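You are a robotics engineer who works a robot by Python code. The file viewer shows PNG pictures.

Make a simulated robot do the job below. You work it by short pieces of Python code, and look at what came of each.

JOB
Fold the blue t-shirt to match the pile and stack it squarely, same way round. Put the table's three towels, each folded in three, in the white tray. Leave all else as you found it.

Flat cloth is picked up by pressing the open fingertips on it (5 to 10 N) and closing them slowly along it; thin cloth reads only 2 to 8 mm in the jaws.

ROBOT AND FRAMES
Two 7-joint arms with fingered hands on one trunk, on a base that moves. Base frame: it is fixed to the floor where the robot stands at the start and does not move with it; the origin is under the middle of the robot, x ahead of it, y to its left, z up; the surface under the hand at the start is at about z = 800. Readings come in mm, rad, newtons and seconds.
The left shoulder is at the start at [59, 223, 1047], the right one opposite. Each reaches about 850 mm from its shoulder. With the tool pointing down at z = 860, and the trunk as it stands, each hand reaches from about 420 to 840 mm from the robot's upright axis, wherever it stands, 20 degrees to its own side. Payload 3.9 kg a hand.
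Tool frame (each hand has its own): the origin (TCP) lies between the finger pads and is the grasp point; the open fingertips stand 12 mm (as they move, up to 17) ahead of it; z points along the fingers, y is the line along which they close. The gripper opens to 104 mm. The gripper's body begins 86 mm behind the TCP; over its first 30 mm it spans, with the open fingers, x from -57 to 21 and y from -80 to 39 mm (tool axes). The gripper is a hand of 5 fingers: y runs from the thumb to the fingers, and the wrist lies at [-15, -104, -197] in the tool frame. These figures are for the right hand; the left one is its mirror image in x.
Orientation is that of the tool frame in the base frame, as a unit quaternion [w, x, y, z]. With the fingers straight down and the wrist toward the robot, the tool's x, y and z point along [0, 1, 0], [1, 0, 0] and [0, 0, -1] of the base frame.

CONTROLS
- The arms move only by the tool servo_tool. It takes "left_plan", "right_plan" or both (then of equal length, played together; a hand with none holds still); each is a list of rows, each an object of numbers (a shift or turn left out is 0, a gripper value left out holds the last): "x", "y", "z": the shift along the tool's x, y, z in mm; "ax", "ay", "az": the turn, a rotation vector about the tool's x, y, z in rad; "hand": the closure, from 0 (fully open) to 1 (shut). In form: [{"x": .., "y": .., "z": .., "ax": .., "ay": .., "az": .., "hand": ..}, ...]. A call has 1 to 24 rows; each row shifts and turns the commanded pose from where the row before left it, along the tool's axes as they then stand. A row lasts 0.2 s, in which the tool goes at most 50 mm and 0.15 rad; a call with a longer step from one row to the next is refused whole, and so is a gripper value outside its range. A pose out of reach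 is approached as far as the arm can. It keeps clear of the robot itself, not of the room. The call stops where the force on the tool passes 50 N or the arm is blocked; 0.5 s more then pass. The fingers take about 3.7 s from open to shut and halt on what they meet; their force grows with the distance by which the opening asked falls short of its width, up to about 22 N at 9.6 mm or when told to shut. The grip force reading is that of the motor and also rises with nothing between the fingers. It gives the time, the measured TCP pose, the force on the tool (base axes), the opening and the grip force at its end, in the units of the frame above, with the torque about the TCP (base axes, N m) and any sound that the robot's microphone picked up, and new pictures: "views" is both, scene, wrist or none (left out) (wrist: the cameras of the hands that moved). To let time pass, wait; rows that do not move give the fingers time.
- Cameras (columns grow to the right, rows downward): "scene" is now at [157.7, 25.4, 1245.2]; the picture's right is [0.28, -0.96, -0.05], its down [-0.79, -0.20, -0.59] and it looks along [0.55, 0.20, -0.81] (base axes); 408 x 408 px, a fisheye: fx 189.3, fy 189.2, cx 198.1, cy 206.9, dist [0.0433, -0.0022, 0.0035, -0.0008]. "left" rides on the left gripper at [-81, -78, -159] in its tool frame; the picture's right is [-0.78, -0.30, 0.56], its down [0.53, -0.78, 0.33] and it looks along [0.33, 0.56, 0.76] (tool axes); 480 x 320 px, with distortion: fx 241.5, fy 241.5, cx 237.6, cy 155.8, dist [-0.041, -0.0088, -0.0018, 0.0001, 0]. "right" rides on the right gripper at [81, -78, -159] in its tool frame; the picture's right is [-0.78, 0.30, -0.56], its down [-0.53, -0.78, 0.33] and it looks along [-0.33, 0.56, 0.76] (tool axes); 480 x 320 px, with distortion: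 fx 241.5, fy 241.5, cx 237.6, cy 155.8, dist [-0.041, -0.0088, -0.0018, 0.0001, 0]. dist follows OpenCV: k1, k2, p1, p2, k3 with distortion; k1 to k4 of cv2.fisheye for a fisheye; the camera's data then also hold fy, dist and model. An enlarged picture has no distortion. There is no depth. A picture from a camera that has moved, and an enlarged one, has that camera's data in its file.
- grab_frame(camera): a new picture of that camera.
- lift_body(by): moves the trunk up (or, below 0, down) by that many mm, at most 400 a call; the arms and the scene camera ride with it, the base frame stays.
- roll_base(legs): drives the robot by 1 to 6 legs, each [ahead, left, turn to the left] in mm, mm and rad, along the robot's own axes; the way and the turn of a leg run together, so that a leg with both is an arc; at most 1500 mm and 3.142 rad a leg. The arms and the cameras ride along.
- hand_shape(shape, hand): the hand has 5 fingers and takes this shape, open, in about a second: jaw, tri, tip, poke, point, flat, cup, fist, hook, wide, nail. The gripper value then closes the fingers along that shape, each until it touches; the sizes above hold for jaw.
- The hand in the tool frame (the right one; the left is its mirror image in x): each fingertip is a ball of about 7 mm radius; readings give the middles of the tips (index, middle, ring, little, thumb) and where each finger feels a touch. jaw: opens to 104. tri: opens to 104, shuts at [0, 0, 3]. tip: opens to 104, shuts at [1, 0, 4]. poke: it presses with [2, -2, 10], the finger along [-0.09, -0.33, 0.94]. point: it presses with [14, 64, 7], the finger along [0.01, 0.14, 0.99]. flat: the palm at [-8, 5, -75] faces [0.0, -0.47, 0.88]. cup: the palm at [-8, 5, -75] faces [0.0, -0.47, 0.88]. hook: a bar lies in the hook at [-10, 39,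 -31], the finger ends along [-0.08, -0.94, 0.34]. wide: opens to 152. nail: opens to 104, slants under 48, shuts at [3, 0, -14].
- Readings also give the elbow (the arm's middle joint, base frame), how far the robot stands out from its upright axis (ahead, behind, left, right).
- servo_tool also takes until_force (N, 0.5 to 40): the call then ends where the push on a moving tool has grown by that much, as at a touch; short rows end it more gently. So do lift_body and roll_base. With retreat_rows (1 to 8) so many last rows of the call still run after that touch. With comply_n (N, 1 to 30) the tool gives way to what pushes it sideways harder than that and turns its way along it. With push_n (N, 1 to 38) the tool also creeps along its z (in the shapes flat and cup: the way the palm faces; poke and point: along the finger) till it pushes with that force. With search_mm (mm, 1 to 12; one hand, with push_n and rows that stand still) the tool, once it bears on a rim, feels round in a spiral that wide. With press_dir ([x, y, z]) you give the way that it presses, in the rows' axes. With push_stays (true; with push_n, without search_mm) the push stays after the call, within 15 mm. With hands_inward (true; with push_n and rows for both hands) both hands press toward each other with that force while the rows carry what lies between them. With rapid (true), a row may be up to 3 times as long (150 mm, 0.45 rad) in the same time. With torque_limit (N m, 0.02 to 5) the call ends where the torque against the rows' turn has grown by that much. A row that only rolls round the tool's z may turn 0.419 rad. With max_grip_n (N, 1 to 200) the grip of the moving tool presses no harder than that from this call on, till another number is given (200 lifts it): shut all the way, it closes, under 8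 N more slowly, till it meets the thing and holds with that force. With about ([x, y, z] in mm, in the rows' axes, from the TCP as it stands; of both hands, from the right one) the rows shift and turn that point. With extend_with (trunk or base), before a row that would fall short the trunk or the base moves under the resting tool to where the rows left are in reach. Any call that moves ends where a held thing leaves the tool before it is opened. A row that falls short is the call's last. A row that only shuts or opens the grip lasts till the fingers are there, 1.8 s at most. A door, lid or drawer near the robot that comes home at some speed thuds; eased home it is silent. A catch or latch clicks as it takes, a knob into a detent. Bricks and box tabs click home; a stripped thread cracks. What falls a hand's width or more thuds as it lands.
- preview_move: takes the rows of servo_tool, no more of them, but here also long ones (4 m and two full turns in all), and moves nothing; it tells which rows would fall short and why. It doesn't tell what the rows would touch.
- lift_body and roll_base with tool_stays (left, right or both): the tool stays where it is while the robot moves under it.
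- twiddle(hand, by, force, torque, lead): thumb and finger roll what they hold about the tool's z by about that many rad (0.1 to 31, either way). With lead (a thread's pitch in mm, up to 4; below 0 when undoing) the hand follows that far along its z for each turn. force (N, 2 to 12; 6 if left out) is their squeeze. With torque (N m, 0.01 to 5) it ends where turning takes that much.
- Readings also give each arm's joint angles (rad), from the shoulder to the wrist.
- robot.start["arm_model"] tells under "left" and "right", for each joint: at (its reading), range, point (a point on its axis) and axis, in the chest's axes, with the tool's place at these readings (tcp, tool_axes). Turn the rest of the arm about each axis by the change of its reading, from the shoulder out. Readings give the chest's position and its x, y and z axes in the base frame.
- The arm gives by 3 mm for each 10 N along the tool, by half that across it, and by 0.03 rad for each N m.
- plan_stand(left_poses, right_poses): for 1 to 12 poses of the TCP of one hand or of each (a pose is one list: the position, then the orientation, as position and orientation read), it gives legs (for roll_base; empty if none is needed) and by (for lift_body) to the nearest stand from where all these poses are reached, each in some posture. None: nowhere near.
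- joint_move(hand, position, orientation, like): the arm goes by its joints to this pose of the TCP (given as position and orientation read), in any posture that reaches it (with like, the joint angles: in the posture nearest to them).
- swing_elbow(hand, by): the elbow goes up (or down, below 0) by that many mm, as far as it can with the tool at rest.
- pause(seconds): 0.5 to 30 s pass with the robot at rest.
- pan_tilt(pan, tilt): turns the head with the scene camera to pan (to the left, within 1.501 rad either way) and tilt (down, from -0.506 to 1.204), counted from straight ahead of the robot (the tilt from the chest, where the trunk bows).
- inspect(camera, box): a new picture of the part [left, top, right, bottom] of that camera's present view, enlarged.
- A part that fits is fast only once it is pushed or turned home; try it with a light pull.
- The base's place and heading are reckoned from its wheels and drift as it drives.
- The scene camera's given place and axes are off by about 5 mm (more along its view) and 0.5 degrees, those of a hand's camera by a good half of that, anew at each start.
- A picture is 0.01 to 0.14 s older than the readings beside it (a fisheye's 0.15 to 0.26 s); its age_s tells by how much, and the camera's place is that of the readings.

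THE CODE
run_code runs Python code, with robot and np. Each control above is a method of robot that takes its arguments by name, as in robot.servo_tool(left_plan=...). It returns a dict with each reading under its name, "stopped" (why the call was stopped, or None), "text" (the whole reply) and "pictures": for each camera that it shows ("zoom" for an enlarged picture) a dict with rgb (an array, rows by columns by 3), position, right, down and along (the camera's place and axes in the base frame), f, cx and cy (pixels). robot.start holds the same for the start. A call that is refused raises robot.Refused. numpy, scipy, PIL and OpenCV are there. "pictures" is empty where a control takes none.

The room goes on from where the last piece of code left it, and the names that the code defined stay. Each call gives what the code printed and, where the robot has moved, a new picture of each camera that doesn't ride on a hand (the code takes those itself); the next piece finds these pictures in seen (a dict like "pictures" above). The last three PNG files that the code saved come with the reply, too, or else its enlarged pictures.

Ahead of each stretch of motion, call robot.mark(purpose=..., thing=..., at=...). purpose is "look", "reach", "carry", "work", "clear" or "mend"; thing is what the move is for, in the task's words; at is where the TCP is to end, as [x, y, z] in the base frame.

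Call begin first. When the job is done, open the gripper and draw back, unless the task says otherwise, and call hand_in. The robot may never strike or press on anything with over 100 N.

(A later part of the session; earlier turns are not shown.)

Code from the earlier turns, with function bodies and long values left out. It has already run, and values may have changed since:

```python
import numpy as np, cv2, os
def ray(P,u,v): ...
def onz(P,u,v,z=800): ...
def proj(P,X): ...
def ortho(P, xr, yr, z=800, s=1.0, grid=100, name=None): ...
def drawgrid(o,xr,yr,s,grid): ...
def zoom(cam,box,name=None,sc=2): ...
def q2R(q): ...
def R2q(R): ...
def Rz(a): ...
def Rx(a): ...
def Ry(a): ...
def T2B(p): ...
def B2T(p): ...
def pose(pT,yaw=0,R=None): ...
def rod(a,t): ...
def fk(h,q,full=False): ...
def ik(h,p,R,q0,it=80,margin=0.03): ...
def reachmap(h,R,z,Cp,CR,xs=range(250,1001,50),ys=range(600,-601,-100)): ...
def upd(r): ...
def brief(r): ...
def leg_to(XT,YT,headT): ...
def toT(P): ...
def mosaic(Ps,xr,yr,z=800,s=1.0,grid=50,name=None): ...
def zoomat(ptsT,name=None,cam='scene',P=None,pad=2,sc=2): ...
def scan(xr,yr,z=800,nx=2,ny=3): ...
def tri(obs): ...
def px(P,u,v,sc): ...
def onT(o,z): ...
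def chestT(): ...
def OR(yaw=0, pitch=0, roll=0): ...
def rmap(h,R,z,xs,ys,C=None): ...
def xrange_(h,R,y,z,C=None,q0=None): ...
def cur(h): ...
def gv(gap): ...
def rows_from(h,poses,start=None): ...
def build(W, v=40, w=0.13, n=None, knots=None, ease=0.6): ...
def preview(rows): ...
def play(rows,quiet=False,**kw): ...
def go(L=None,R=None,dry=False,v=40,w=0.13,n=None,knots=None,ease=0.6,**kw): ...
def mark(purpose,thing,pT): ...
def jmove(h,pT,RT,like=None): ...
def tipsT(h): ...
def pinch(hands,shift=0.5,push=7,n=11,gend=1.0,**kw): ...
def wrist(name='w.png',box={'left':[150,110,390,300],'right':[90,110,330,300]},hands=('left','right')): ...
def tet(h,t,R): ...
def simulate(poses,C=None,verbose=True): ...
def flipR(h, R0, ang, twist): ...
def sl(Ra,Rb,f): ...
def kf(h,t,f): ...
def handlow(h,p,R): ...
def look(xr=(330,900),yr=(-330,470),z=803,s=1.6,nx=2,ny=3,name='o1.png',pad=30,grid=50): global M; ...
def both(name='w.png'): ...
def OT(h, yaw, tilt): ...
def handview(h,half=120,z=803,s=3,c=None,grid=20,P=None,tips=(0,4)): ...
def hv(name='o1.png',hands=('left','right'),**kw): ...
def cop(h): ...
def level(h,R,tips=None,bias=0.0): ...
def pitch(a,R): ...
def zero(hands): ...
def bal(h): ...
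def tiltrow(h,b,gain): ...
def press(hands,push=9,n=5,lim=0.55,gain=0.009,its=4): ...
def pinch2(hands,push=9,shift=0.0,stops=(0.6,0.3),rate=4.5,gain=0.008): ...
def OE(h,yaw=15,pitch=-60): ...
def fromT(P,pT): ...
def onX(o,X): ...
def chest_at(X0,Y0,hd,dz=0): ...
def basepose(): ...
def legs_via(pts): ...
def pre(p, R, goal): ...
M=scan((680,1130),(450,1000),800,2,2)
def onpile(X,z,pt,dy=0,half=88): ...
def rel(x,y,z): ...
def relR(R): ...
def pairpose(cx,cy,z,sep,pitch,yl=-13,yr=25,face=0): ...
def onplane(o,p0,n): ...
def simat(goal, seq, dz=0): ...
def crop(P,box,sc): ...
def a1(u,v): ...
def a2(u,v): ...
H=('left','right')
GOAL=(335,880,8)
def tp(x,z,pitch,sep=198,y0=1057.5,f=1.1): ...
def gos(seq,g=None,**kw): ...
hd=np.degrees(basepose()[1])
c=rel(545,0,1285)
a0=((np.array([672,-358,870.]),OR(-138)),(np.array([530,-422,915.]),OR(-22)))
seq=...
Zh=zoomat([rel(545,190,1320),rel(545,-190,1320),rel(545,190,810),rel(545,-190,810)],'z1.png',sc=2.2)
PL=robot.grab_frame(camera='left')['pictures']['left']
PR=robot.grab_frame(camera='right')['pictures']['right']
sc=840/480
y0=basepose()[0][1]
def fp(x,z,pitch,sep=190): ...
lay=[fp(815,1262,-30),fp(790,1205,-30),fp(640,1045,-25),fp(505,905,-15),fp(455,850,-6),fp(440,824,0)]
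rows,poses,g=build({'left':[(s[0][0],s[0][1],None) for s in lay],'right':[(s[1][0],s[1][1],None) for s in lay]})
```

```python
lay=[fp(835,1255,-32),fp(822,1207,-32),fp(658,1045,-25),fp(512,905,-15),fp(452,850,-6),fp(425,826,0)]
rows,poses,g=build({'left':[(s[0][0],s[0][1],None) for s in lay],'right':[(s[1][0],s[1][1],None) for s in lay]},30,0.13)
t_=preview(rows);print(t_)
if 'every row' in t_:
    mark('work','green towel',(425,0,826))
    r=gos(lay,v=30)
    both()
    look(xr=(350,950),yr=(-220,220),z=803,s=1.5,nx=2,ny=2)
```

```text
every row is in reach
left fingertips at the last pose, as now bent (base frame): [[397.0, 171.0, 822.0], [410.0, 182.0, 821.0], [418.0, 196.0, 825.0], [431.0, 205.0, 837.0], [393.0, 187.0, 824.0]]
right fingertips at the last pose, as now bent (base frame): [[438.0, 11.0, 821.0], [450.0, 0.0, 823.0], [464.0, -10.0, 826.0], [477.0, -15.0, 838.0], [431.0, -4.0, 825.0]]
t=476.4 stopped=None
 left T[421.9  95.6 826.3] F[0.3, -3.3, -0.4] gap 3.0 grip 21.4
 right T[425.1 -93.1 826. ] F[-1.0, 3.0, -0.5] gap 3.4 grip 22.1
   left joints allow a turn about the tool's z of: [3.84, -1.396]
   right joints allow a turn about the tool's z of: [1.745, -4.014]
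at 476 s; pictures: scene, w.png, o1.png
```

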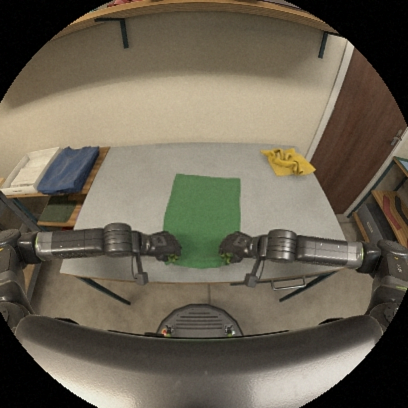

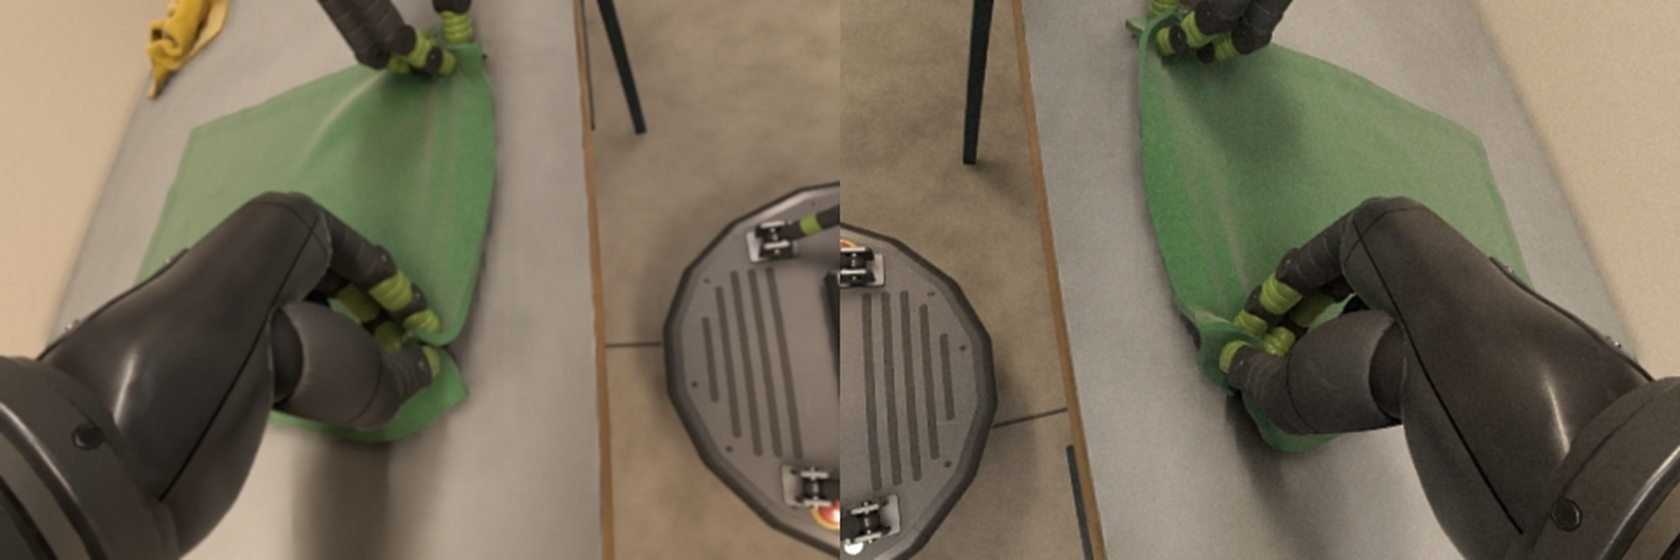

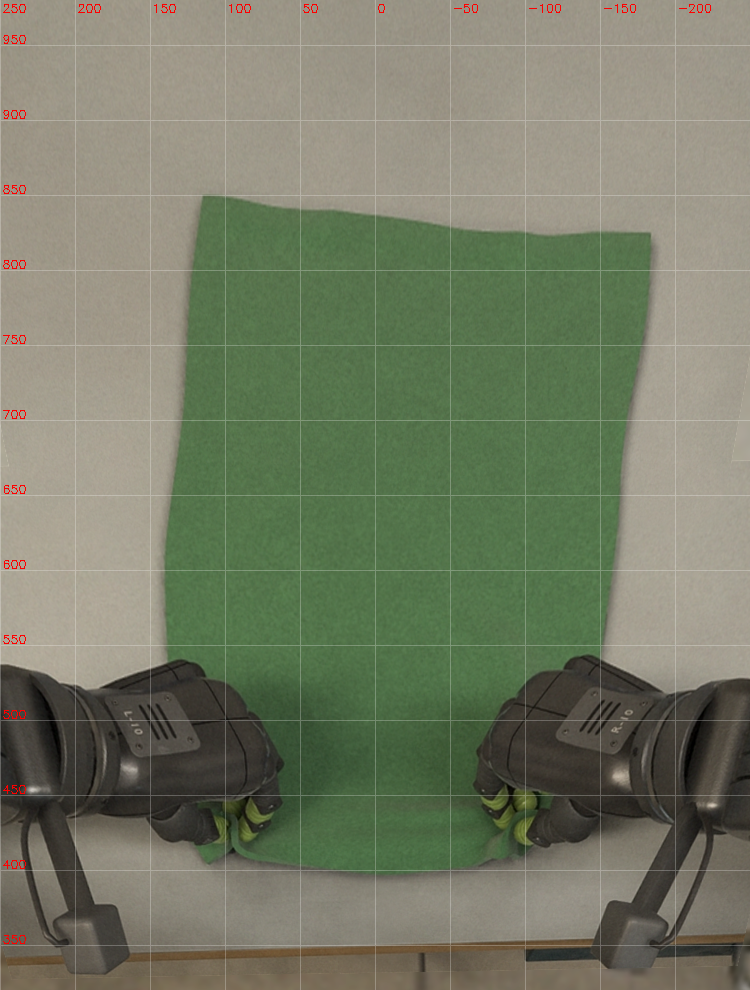

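```python
mark('clear','green towel',(440,0,880))
gos([fp(423,825,0,sep=222)],g=gv(40),v=8,n=8,quiet=True)
mark('reach','green towel',(690,-20,821))
a,b=pairpose(690,-20,862,200,0,-11,14,face=-4.8)
gos([fp(435,875,0,sep=235),pairpose(560,-10,905,225,0,-38,36,face=-2),(a,b)],g=[gv(46)]*3,v=35)
look(xr=(350,900),yr=(-220,220),z=803,s=1.6,nx=2,ny=2,name='z1.png')
hv(half=190,s=2,z=803)
```

```text
t=482.8 stopped=None
 left T[698.9  79.  860.4] F[-0.2, -0.1, 0.0] gap 45.6 grip 0.1
 right T[ 682.4 -121.8  860. ] F[-0.6, 0.4, 0.0] gap 44.8 grip 0.1
   left joints allow a turn about the tool's z of: [1.396, -1.745]
   right joints allow a turn about the tool's z of: [2.094, -1.92]
at 483 s; pictures: scene, z1.png, o1.png
```

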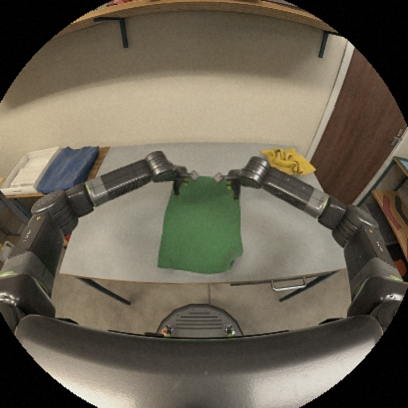

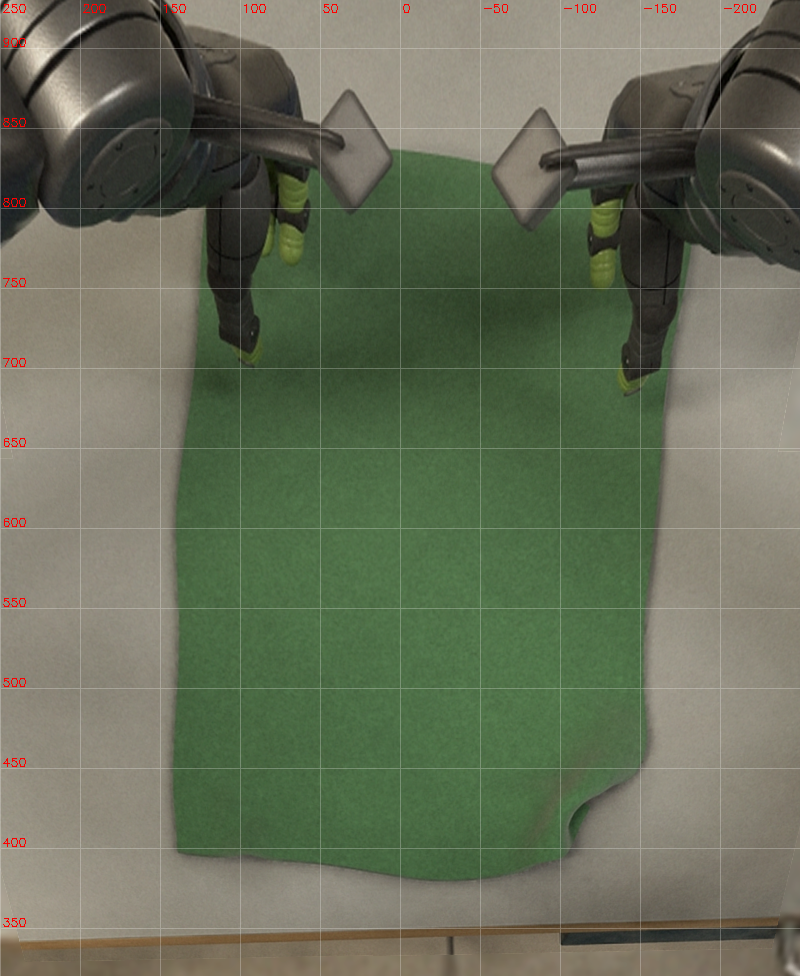

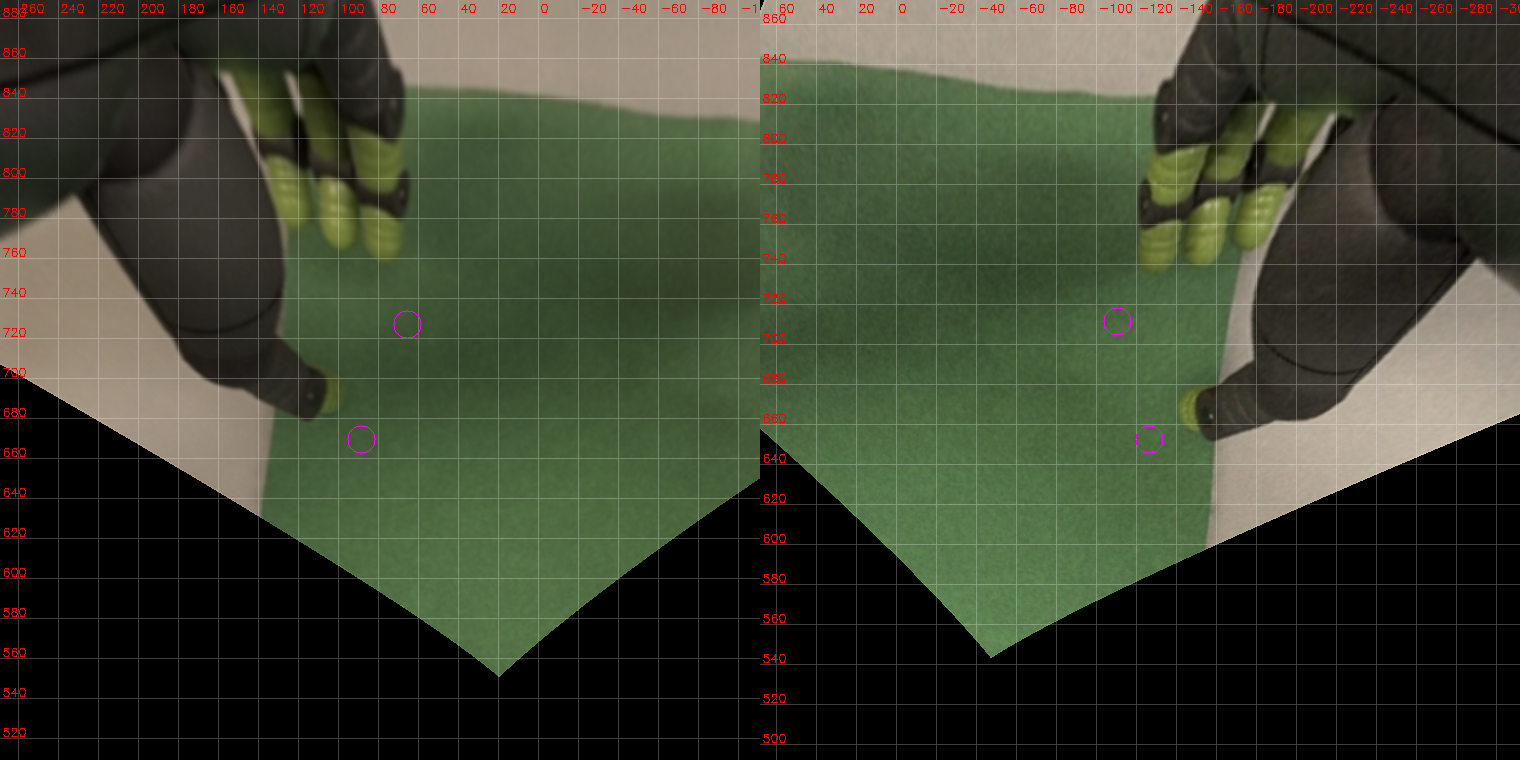

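```python
a,b=pairpose(690.5,-17.5,821,200,0,-11,14,face=-5.6)
go(L=[(a[0],level('left',a[1]),None)],R=[(b[0],level('right',b[1]),None)],v=18,quiet=True)
zero(H)
mark('work','green towel',(690,-18,813))
press(H,push=8.5)
r=pinch2(H,push=8,stops=(0.5,),shift=0.3);brief(r)
both()
```

```text
balance {'left': [-1.18, 9.6], 'right': [-0.72, 9.7]} {'left': 814.0, 'right': 814.0}
balance {'left': [-0.17, 8.3], 'right': [-0.52, 6.5]} {'left': 813.9, 'right': 814.2}
  {'left': (20.5, 1.5, [-0.11, 10.0]), 'right': (20.5, 1.2, [0.08, 8.9])} None
  {'left': (8.0, 21.7, [-0.13, 8.4]), 'right': (8.4, 22.3, [0.83, 7.6])} None
t=491.3 stopped=None
 left T[712.7  77.4 812.9] F[-1.3, 0.8, 8.2] gap 8.0 grip 21.7
 right T[ 693.9 -114.1  812.7] F[-1.5, -0.7, 7.6] gap 8.4 grip 22.3
   left joints allow a turn about the tool's z of: [1.222, -1.571]
   right joints allow a turn about the tool's z of: [1.745, -1.571]
at 491 s; pictures: scene, w.png
```

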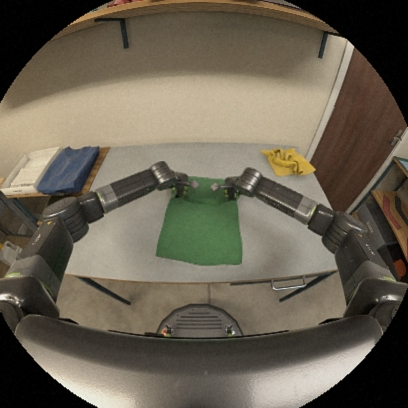

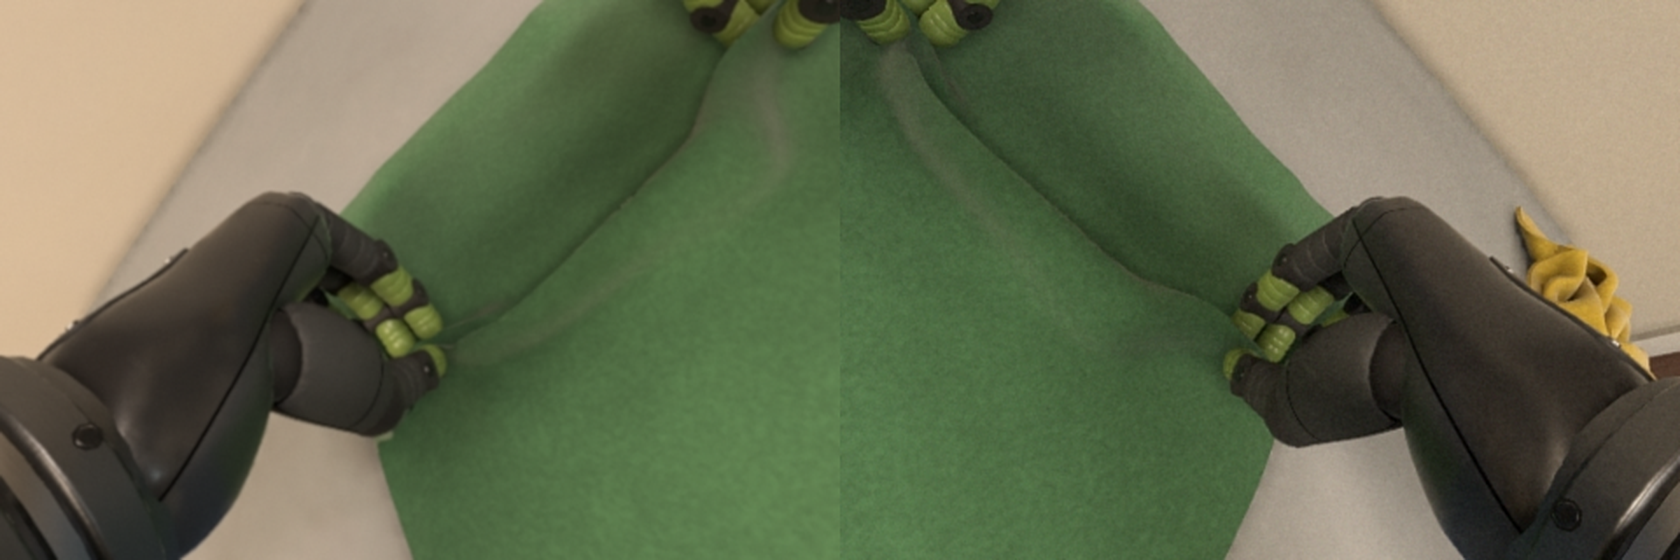

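```python
def pre2(ab,goal): return pre(*ab[0],goal),pre(*ab[1],goal)
fin=pre2(pairpose(945,1057,1205,198,-8,-11,14,face=1),GOAL)
mark('carry','green towel',(fin[0][0]+fin[1][0])/2)
r=gos([pairpose(703,-18,850,195,0,-11,14,face=-5.6),pairpose(700,5,1000,198,-3,-11,14,face=-6),fin],v=30)
c=(cur('left')[0]+cur('right')[0])/2
Zh=zoomat([c+[0,190,20],c+[0,-190,20],c+[0,190,-370],c+[0,-190,-370]],'z1.png',sc=2)
both()
```

```text
t=495.5 stopped=None
 left T[ 754.8  200.9 1199.8] F[-0.7, -0.3, -0.6] gap 4.9 grip 22.0
 right T[ 734.2    5.  1199.8] F[-0.5, 0.4, -0.8] gap 3.8 grip 21.7
   left joints allow a turn about the tool's z of: [1.047, -1.745]
   right joints allow a turn about the tool's z of: [1.222, -1.396]
at 497 s; pictures: scene, z1.png, w.png
```

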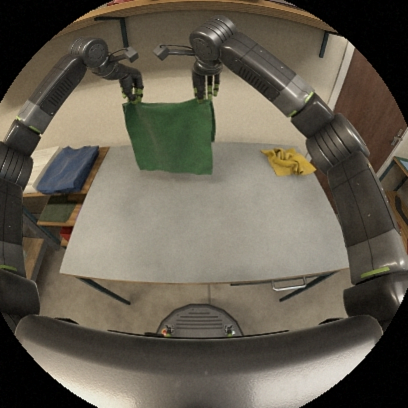

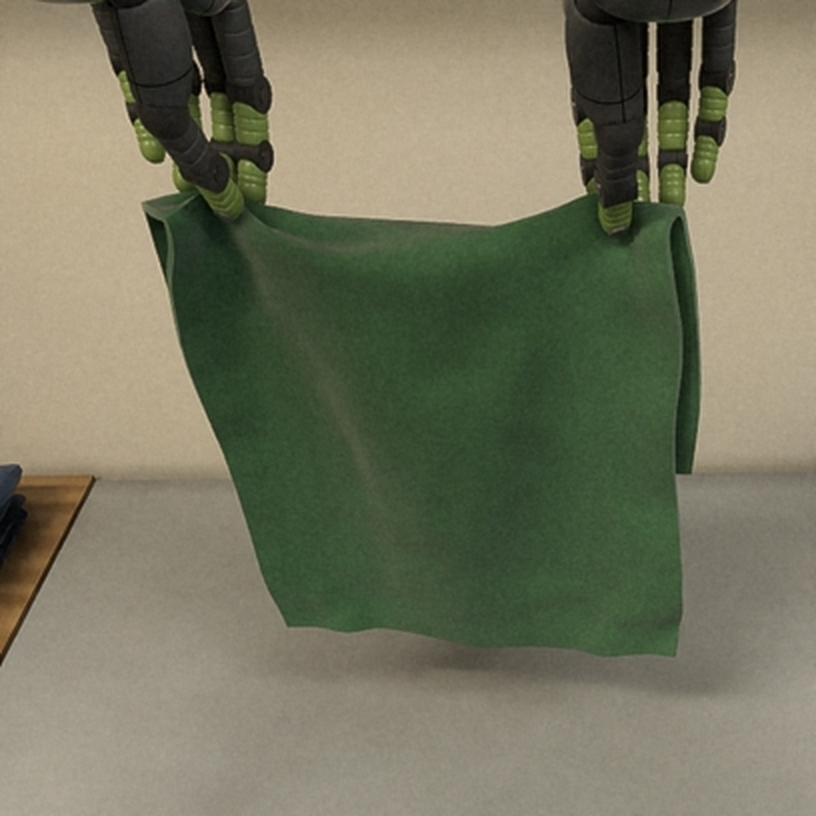

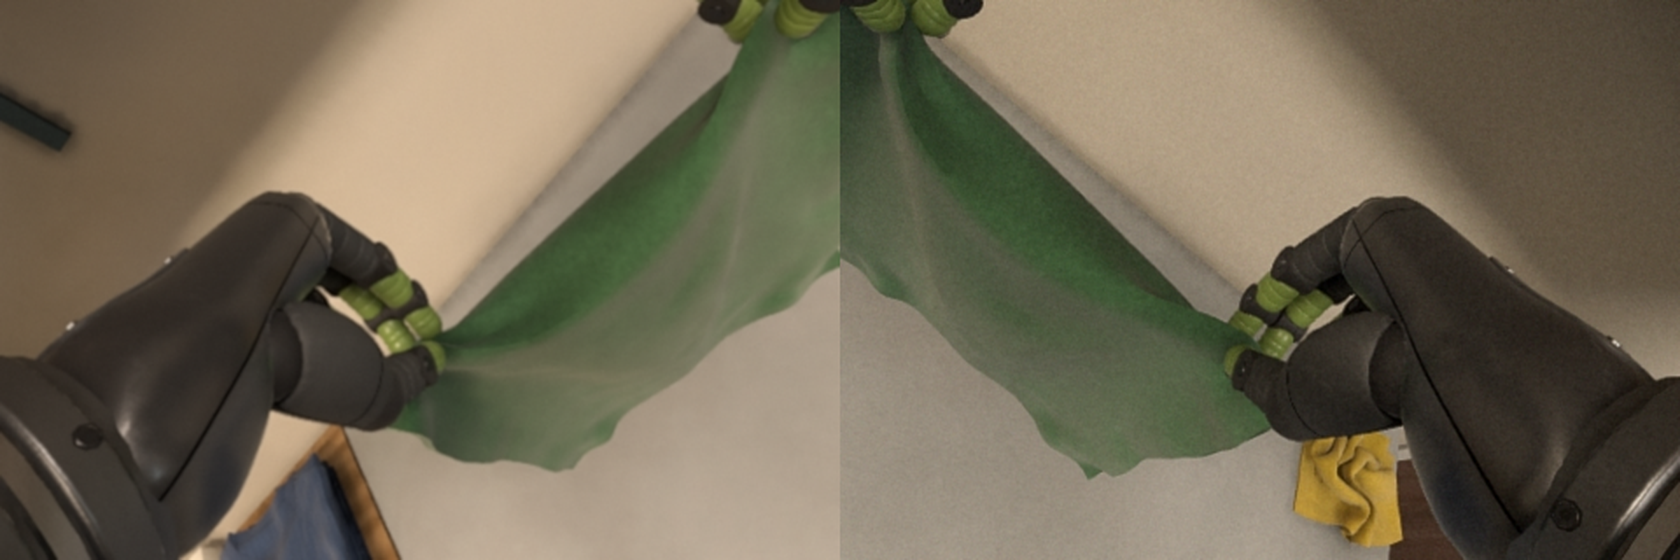

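```python
PL=robot.grab_frame(camera='left')['pictures']['left'];PR=robot.grab_frame(camera='right')['pictures']['right'];sc=840/480
print('BL',tri([px(Zh,288,626,2),px(PL,570,469,sc)]),'BR',tri([px(Zh,677,655,2),px(PR,1090-840,478,sc)]))
n_=Rz(np.radians(-6))@[1,0,0]
for n,uv in dict(BL=(288,626),BM=(480,646),BR=(677,655),flapR=(693,473),topL=(143,203),topR=(683,206)).items():
    print(n,np.round(onplane(px(Zh,*uv,2),c,n_)-c),np.round(onplane(px(Zh,*uv,2),c+12*n_,n_)-c))
mark('carry','green towel',(945,1057,1205))
r=brief(robot.roll_base(legs=legs_via([(-10,320,3),(-30,875,5)])))
print(basepose())
look(xr=(300,1130),yr=(440,1400),z=803,s=1.1,nx=2,ny=3)
```

```text
BL (array([760.4, 247.9, 905.2]), [0.7, 0.7]) BR (array([719.9, -39.2, 917.8]), [2.6, 2.6])
BL [  15.  145. -294.] [  28.  151. -305.]
BM [  -0.   -0. -297.] [  12.    2. -309.]
BR [ -15. -145. -289.] [  -3. -146. -301.]
flapR [ -15. -146. -141.] [  -3. -147. -149.]
topL [ 16. 148.  -7.] [ 28. 154. -12.]
topR [ -14. -131.    5.] [  -2. -131.    0.]
t=502.4 stopped=None
 left T[ 587.  1132.4 1200.2] F[-0.2, -0.4, -0.6] gap 4.9 grip 21.7
 right T[ 582.4  935.6 1199.1] F[-0.6, 0.6, -0.8] gap 3.4 grip 22.2
(array([-33.31714899, 884.06969046,   0.        ]), np.float64(0.10130581901267477))
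at 505 s; pictures: scene, o1.png
```

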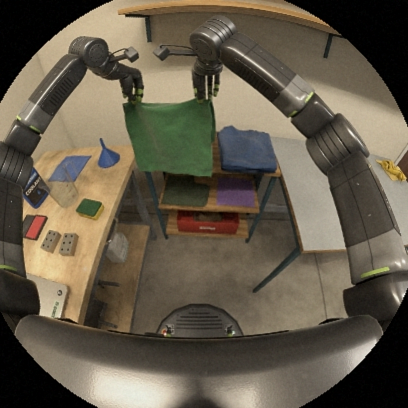

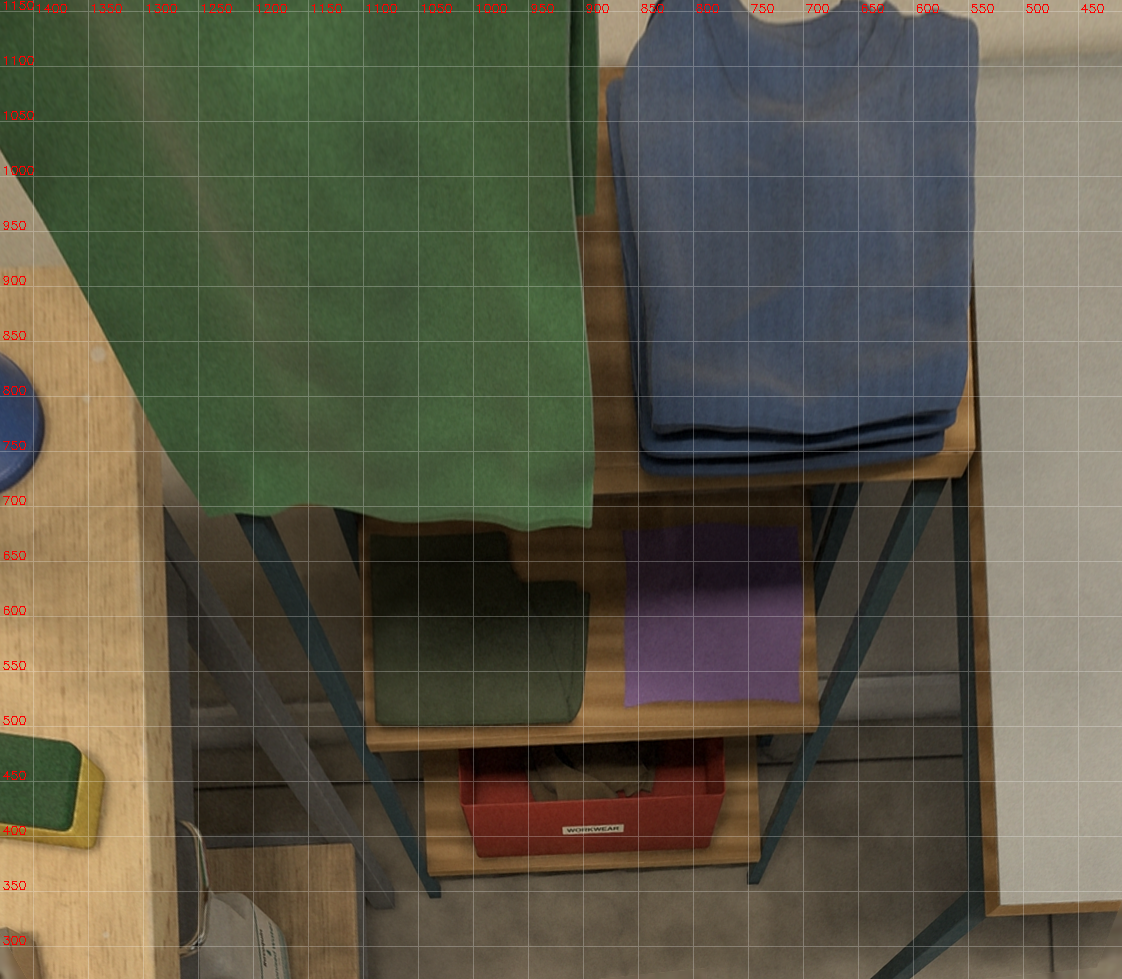

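```python
GOAL2=(337,886,9.2)
r=brief(robot.roll_base(legs=legs_via([GOAL2])))
print(basepose())
look(xr=(700,1130),yr=(820,1320),z=860,s=1.8,nx=2,ny=2)
mosaic(M,(700,1130),(820,1320),818,1.8,name='z2.png');
Zh=zoomat([[740,1260,800],[740,880,800],[1100,1260,1000],[1100,880,1000],[945,1077,1230]],'z1.png',sc=2)
```

```text
t=507.9 stopped=None
 left T[ 925.6 1169.5 1199.9] F[-0.1, -0.2, -0.6] gap 4.6 grip 21.6
 right T[ 933.1  972.8 1199.2] F[-0.7, 0.5, -0.4] gap 3.4 grip 22.2
(array([319.94970263, 884.43238169,   0.        ]), np.float64(0.15930581901267477))
at 511 s; pictures: scene, o1.png, z2.png, z1.png
```

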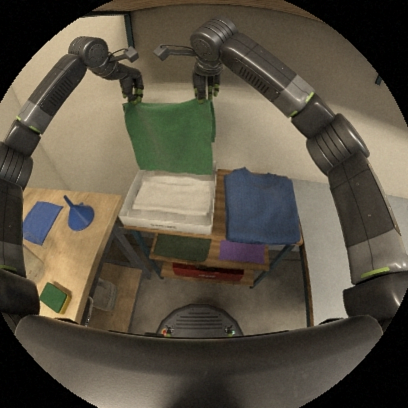

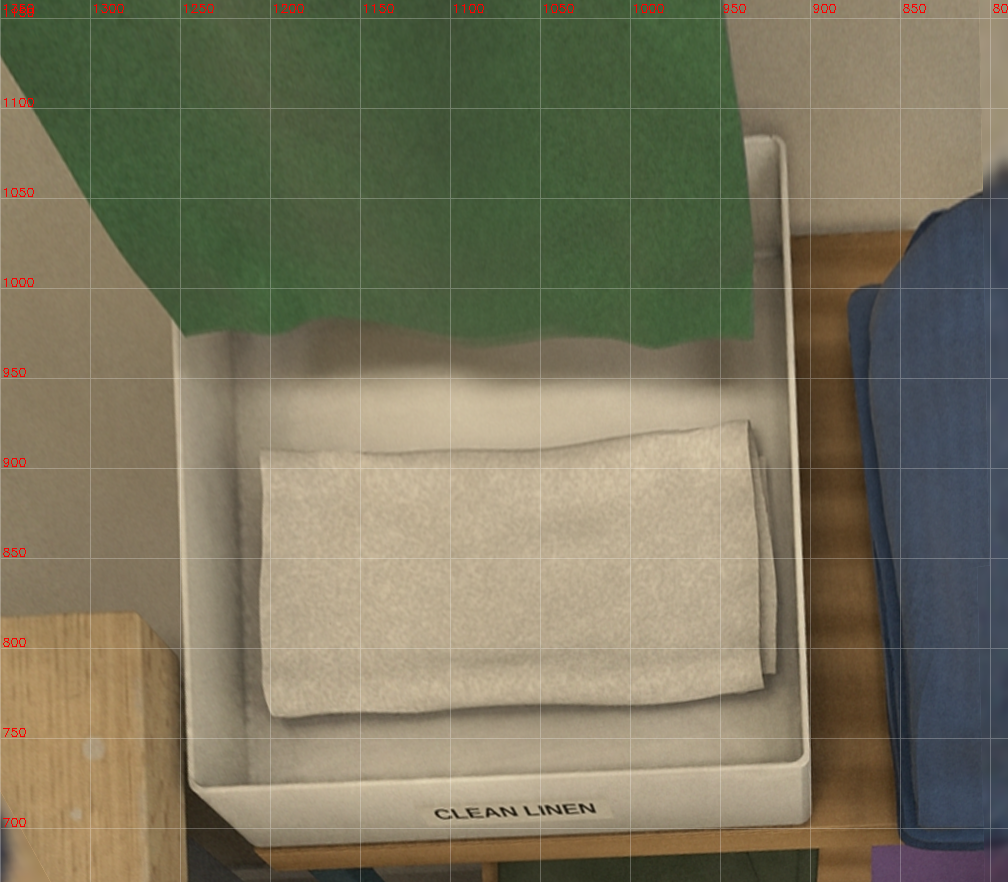

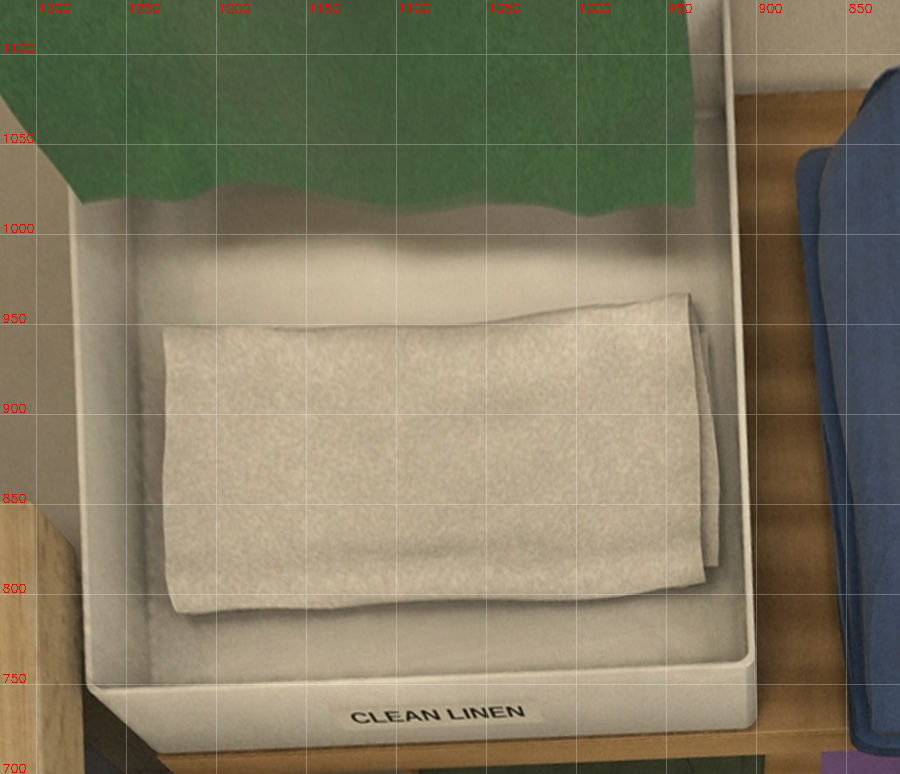

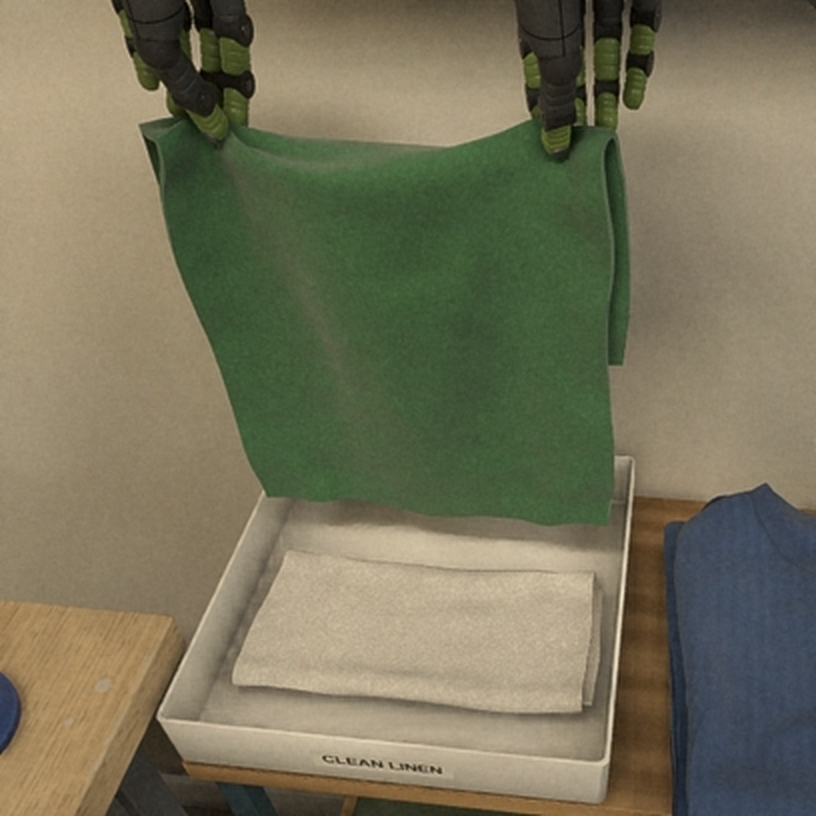

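```python
TP=lambda x,z,pitch,sep=198: tp(x,z,pitch,sep,y0=1082,f=2.2)
s1=[TP(946,1160,-8),TP(943,1123,-8),TP(913,1093,-8),TP(853,1033,-5),TP(797,975,0)]
s2=[TP(815,961,4),TP(864,915,10),TP(921,861,18),TP(946,846,18)]
gos(s1+s2,v=25,dry=True)
mark('work','green towel',(797,1076,975))
gos(s1,v=18)
Zh=zoomat([[730,1260,800],[730,880,800],[1100,1260,860],[1100,880,860],[800,1077,1010]],'z1.png',sc=2)
hv(half=200,s=1.9,z=820,tips=(0,))
Z2=zoomat([[780,900,800],[780,1000,800],[970,900,800],[970,1000,800],[797,950,990]],'z2.png',sc=2)
```

```text
25 rows: every row is in reach
left fingertips at the last pose, as now bent (base frame): [[689.0, 1345.0, 839.0], [687.0, 1361.0, 838.0], [681.0, 1377.0, 843.0], [686.0, 1393.0, 853.0], [674.0, 1349.0, 847.0]]
right fingertips at the last pose, as now bent (base frame): [[733.0, 1168.0, 839.0], [738.0, 1151.0, 839.0], [743.0, 1135.0, 842.0], [755.0, 1124.0, 852.0], [723.0, 1158.0, 846.0]]
t=515.5 stopped=None
 left T[ 793.7 1175.1  974.5] F[-0.2, -0.4, -0.3] gap 4.6 grip 22.0
 right T[801.1 976.7 975.1] F[-0.2, 0.7, -0.4] gap 3.4 grip 22.0
   left joints allow a turn about the tool's z of: [3.142, -2.618]
   right joints allow a turn about the tool's z of: [2.443, -2.793]
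at 516 s; pictures: scene, z1.png, o1.png, z2.png
```

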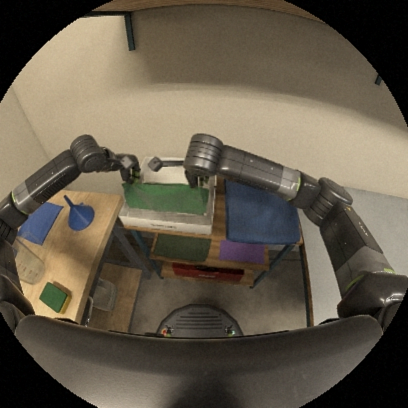

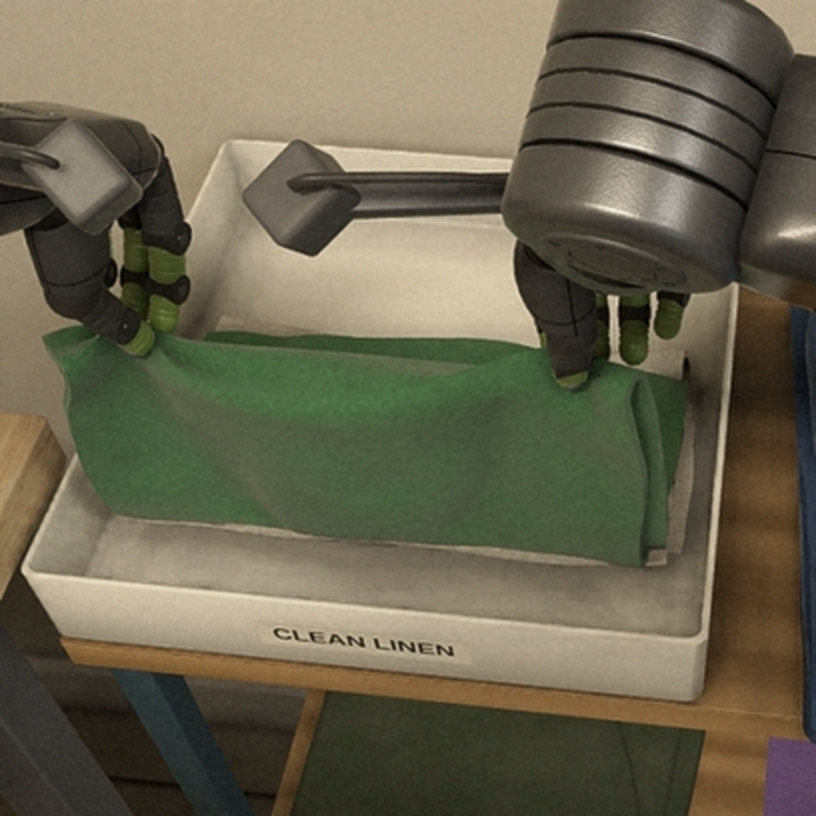

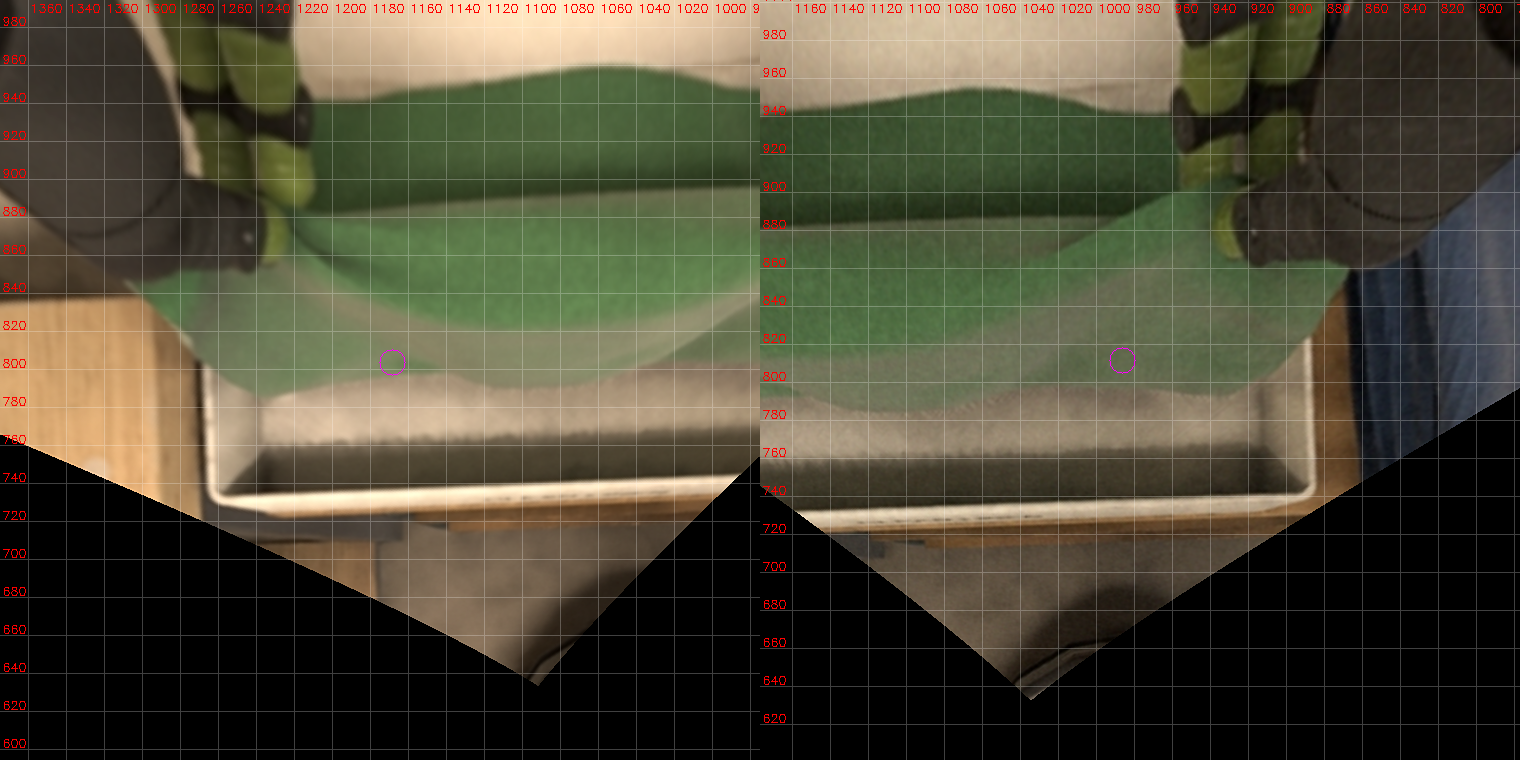

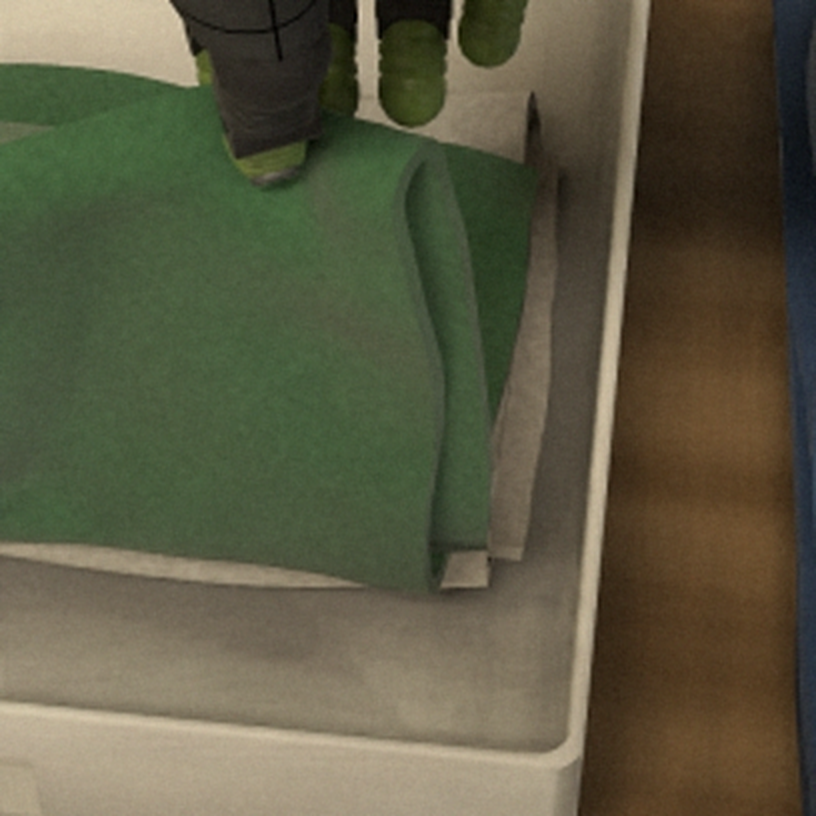

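```python
TP=lambda x,z,pitch,sep=198: tp(x,z,pitch,sep,y0=1079.5,f=2.2)
mark('work','green towel',(921,1078,861))
gos([TP(815,961,4),TP(864,915,10),TP(921,861,18)],v=14)
Zh=zoomat([[730,1260,800],[730,880,800],[1000,1260,860],[1000,880,860]],'z1.png',sc=2)
hv(half=170,s=2.2,z=828,tips=(0,4))
```

```text
t=519.0 stopped=None
 left T[ 917.2 1176.6  861.6] F[-0.5, -0.7, -0.5] gap 1.5 grip 21.7
 right T[924.  979.9 860.5] F[-0.4, 0.7, 0.0] gap 3.4 grip 22.3
   left joints allow a turn about the tool's z of: [0.349, -1.222]
   right joints allow a turn about the tool's z of: [0.524, -0.698]
at 519 s; pictures: scene, z1.png, o1.png
```

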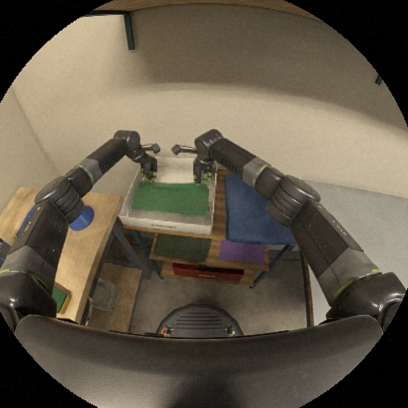

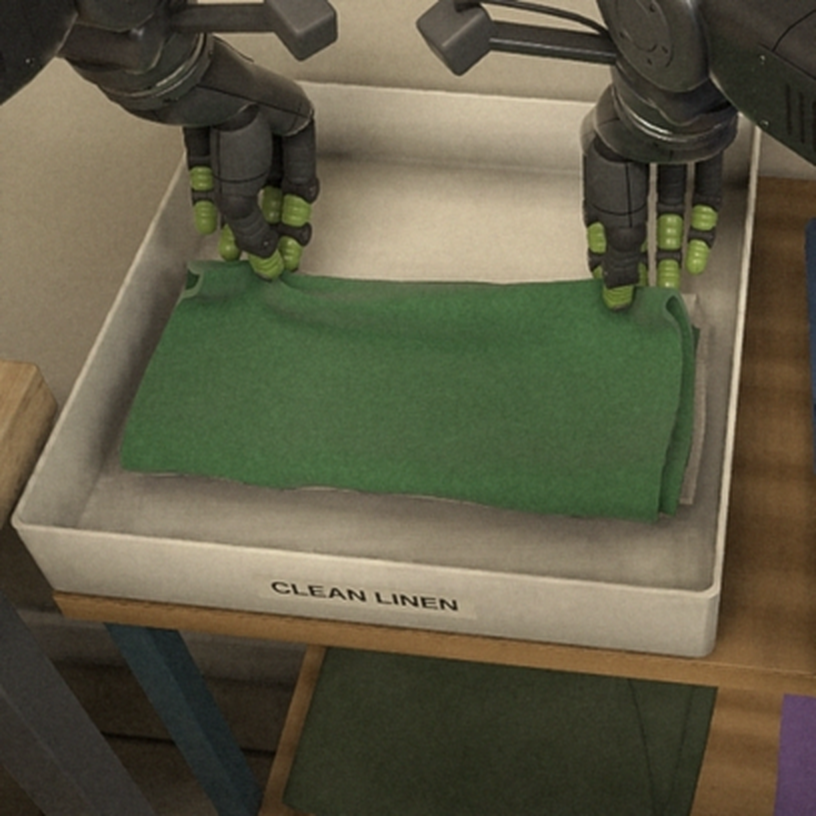

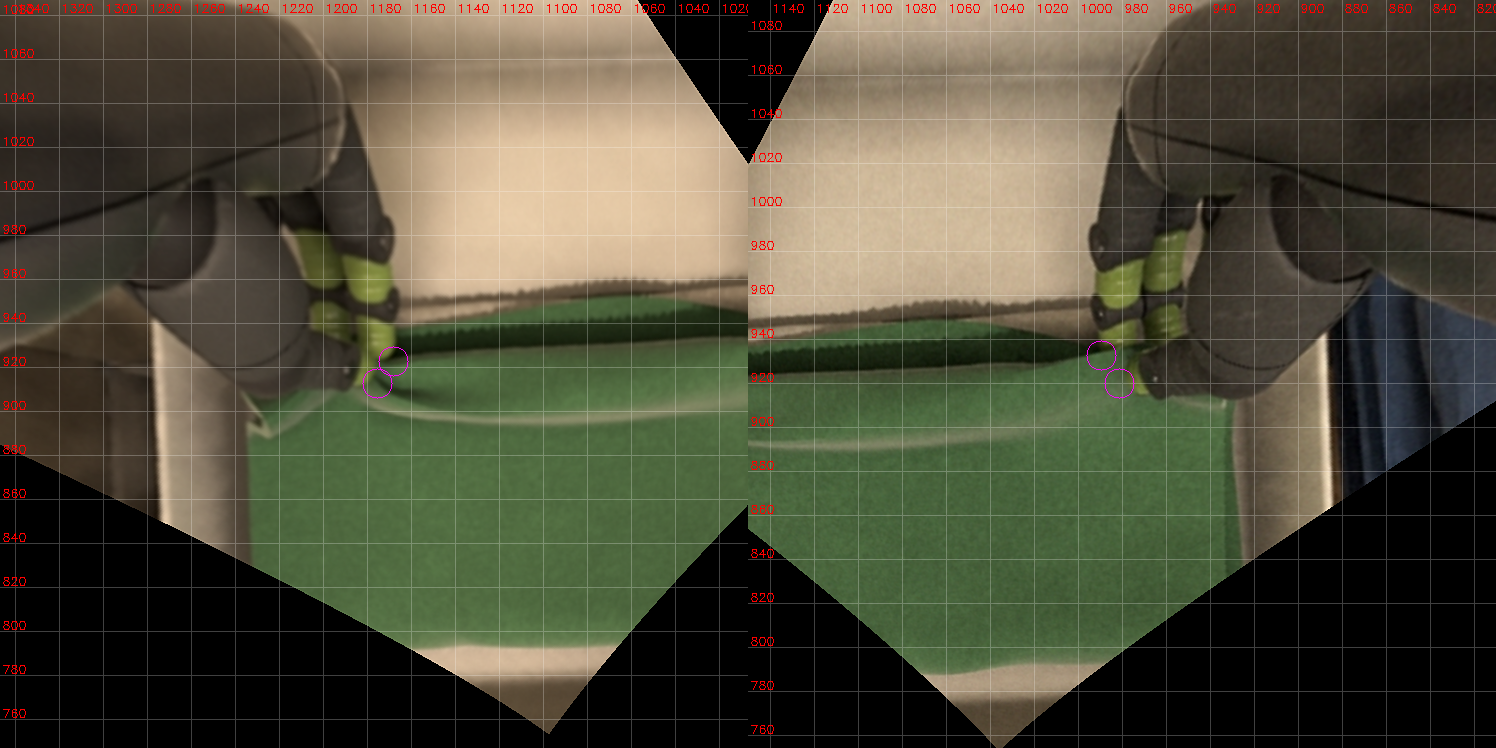

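```python
gos([TP(939,846,19)],v=8,quiet=True)
mark('clear','green towel',(860,1040,1090))
gos([TP(952,846,19)],g=gv(30),v=8,n=7,quiet=True)
gos([TP(958,875,15,sep=200),TP(920,945,0,sep=215)],g=[gv(40),gv(44)],v=22)
Zh=zoomat([[730,1260,800],[730,880,800],[1000,1260,860],[1000,880,860]],'z1.png',sc=2)
hv(half=190,s=2,z=830,tips=(0,))
```

```text
t=519.9 stopped=stopped in row 2 (left hand): the held thing left the tool; the commanded pose is now the measured one
 left T[ 924.4 1177.   856.5] F[-0.4, -0.7, -0.2] gap 0.0 grip 21.6
 right T[931.1 980.  855.1] F[-1.0, 0.7, 0.2] gap 3.4 grip 22.5
   left joints allow a turn about the tool's z of: [0.175, -1.047]
   right joints allow a turn about the tool's z of: [0.524, -0.524]
   stopped in row 2 (left hand): the held thing left the tool; the commanded pose is now the measured one
t=524.1 stopped=None
 left T[ 914.2 1185.1  944.9] F[-0.5, 0.0, -0.8] gap 43.7 grip 0.1
 right T[924.7 971.1 945.9] F[-0.6, 0.2, 0.0] gap 44.1 grip 0.0
   left joints allow a turn about the tool's z of: [1.047, -1.92]
   right joints allow a turn about the tool's z of: [1.222, -1.396]
at 524 s; pictures: scene, z1.png, o1.png
```

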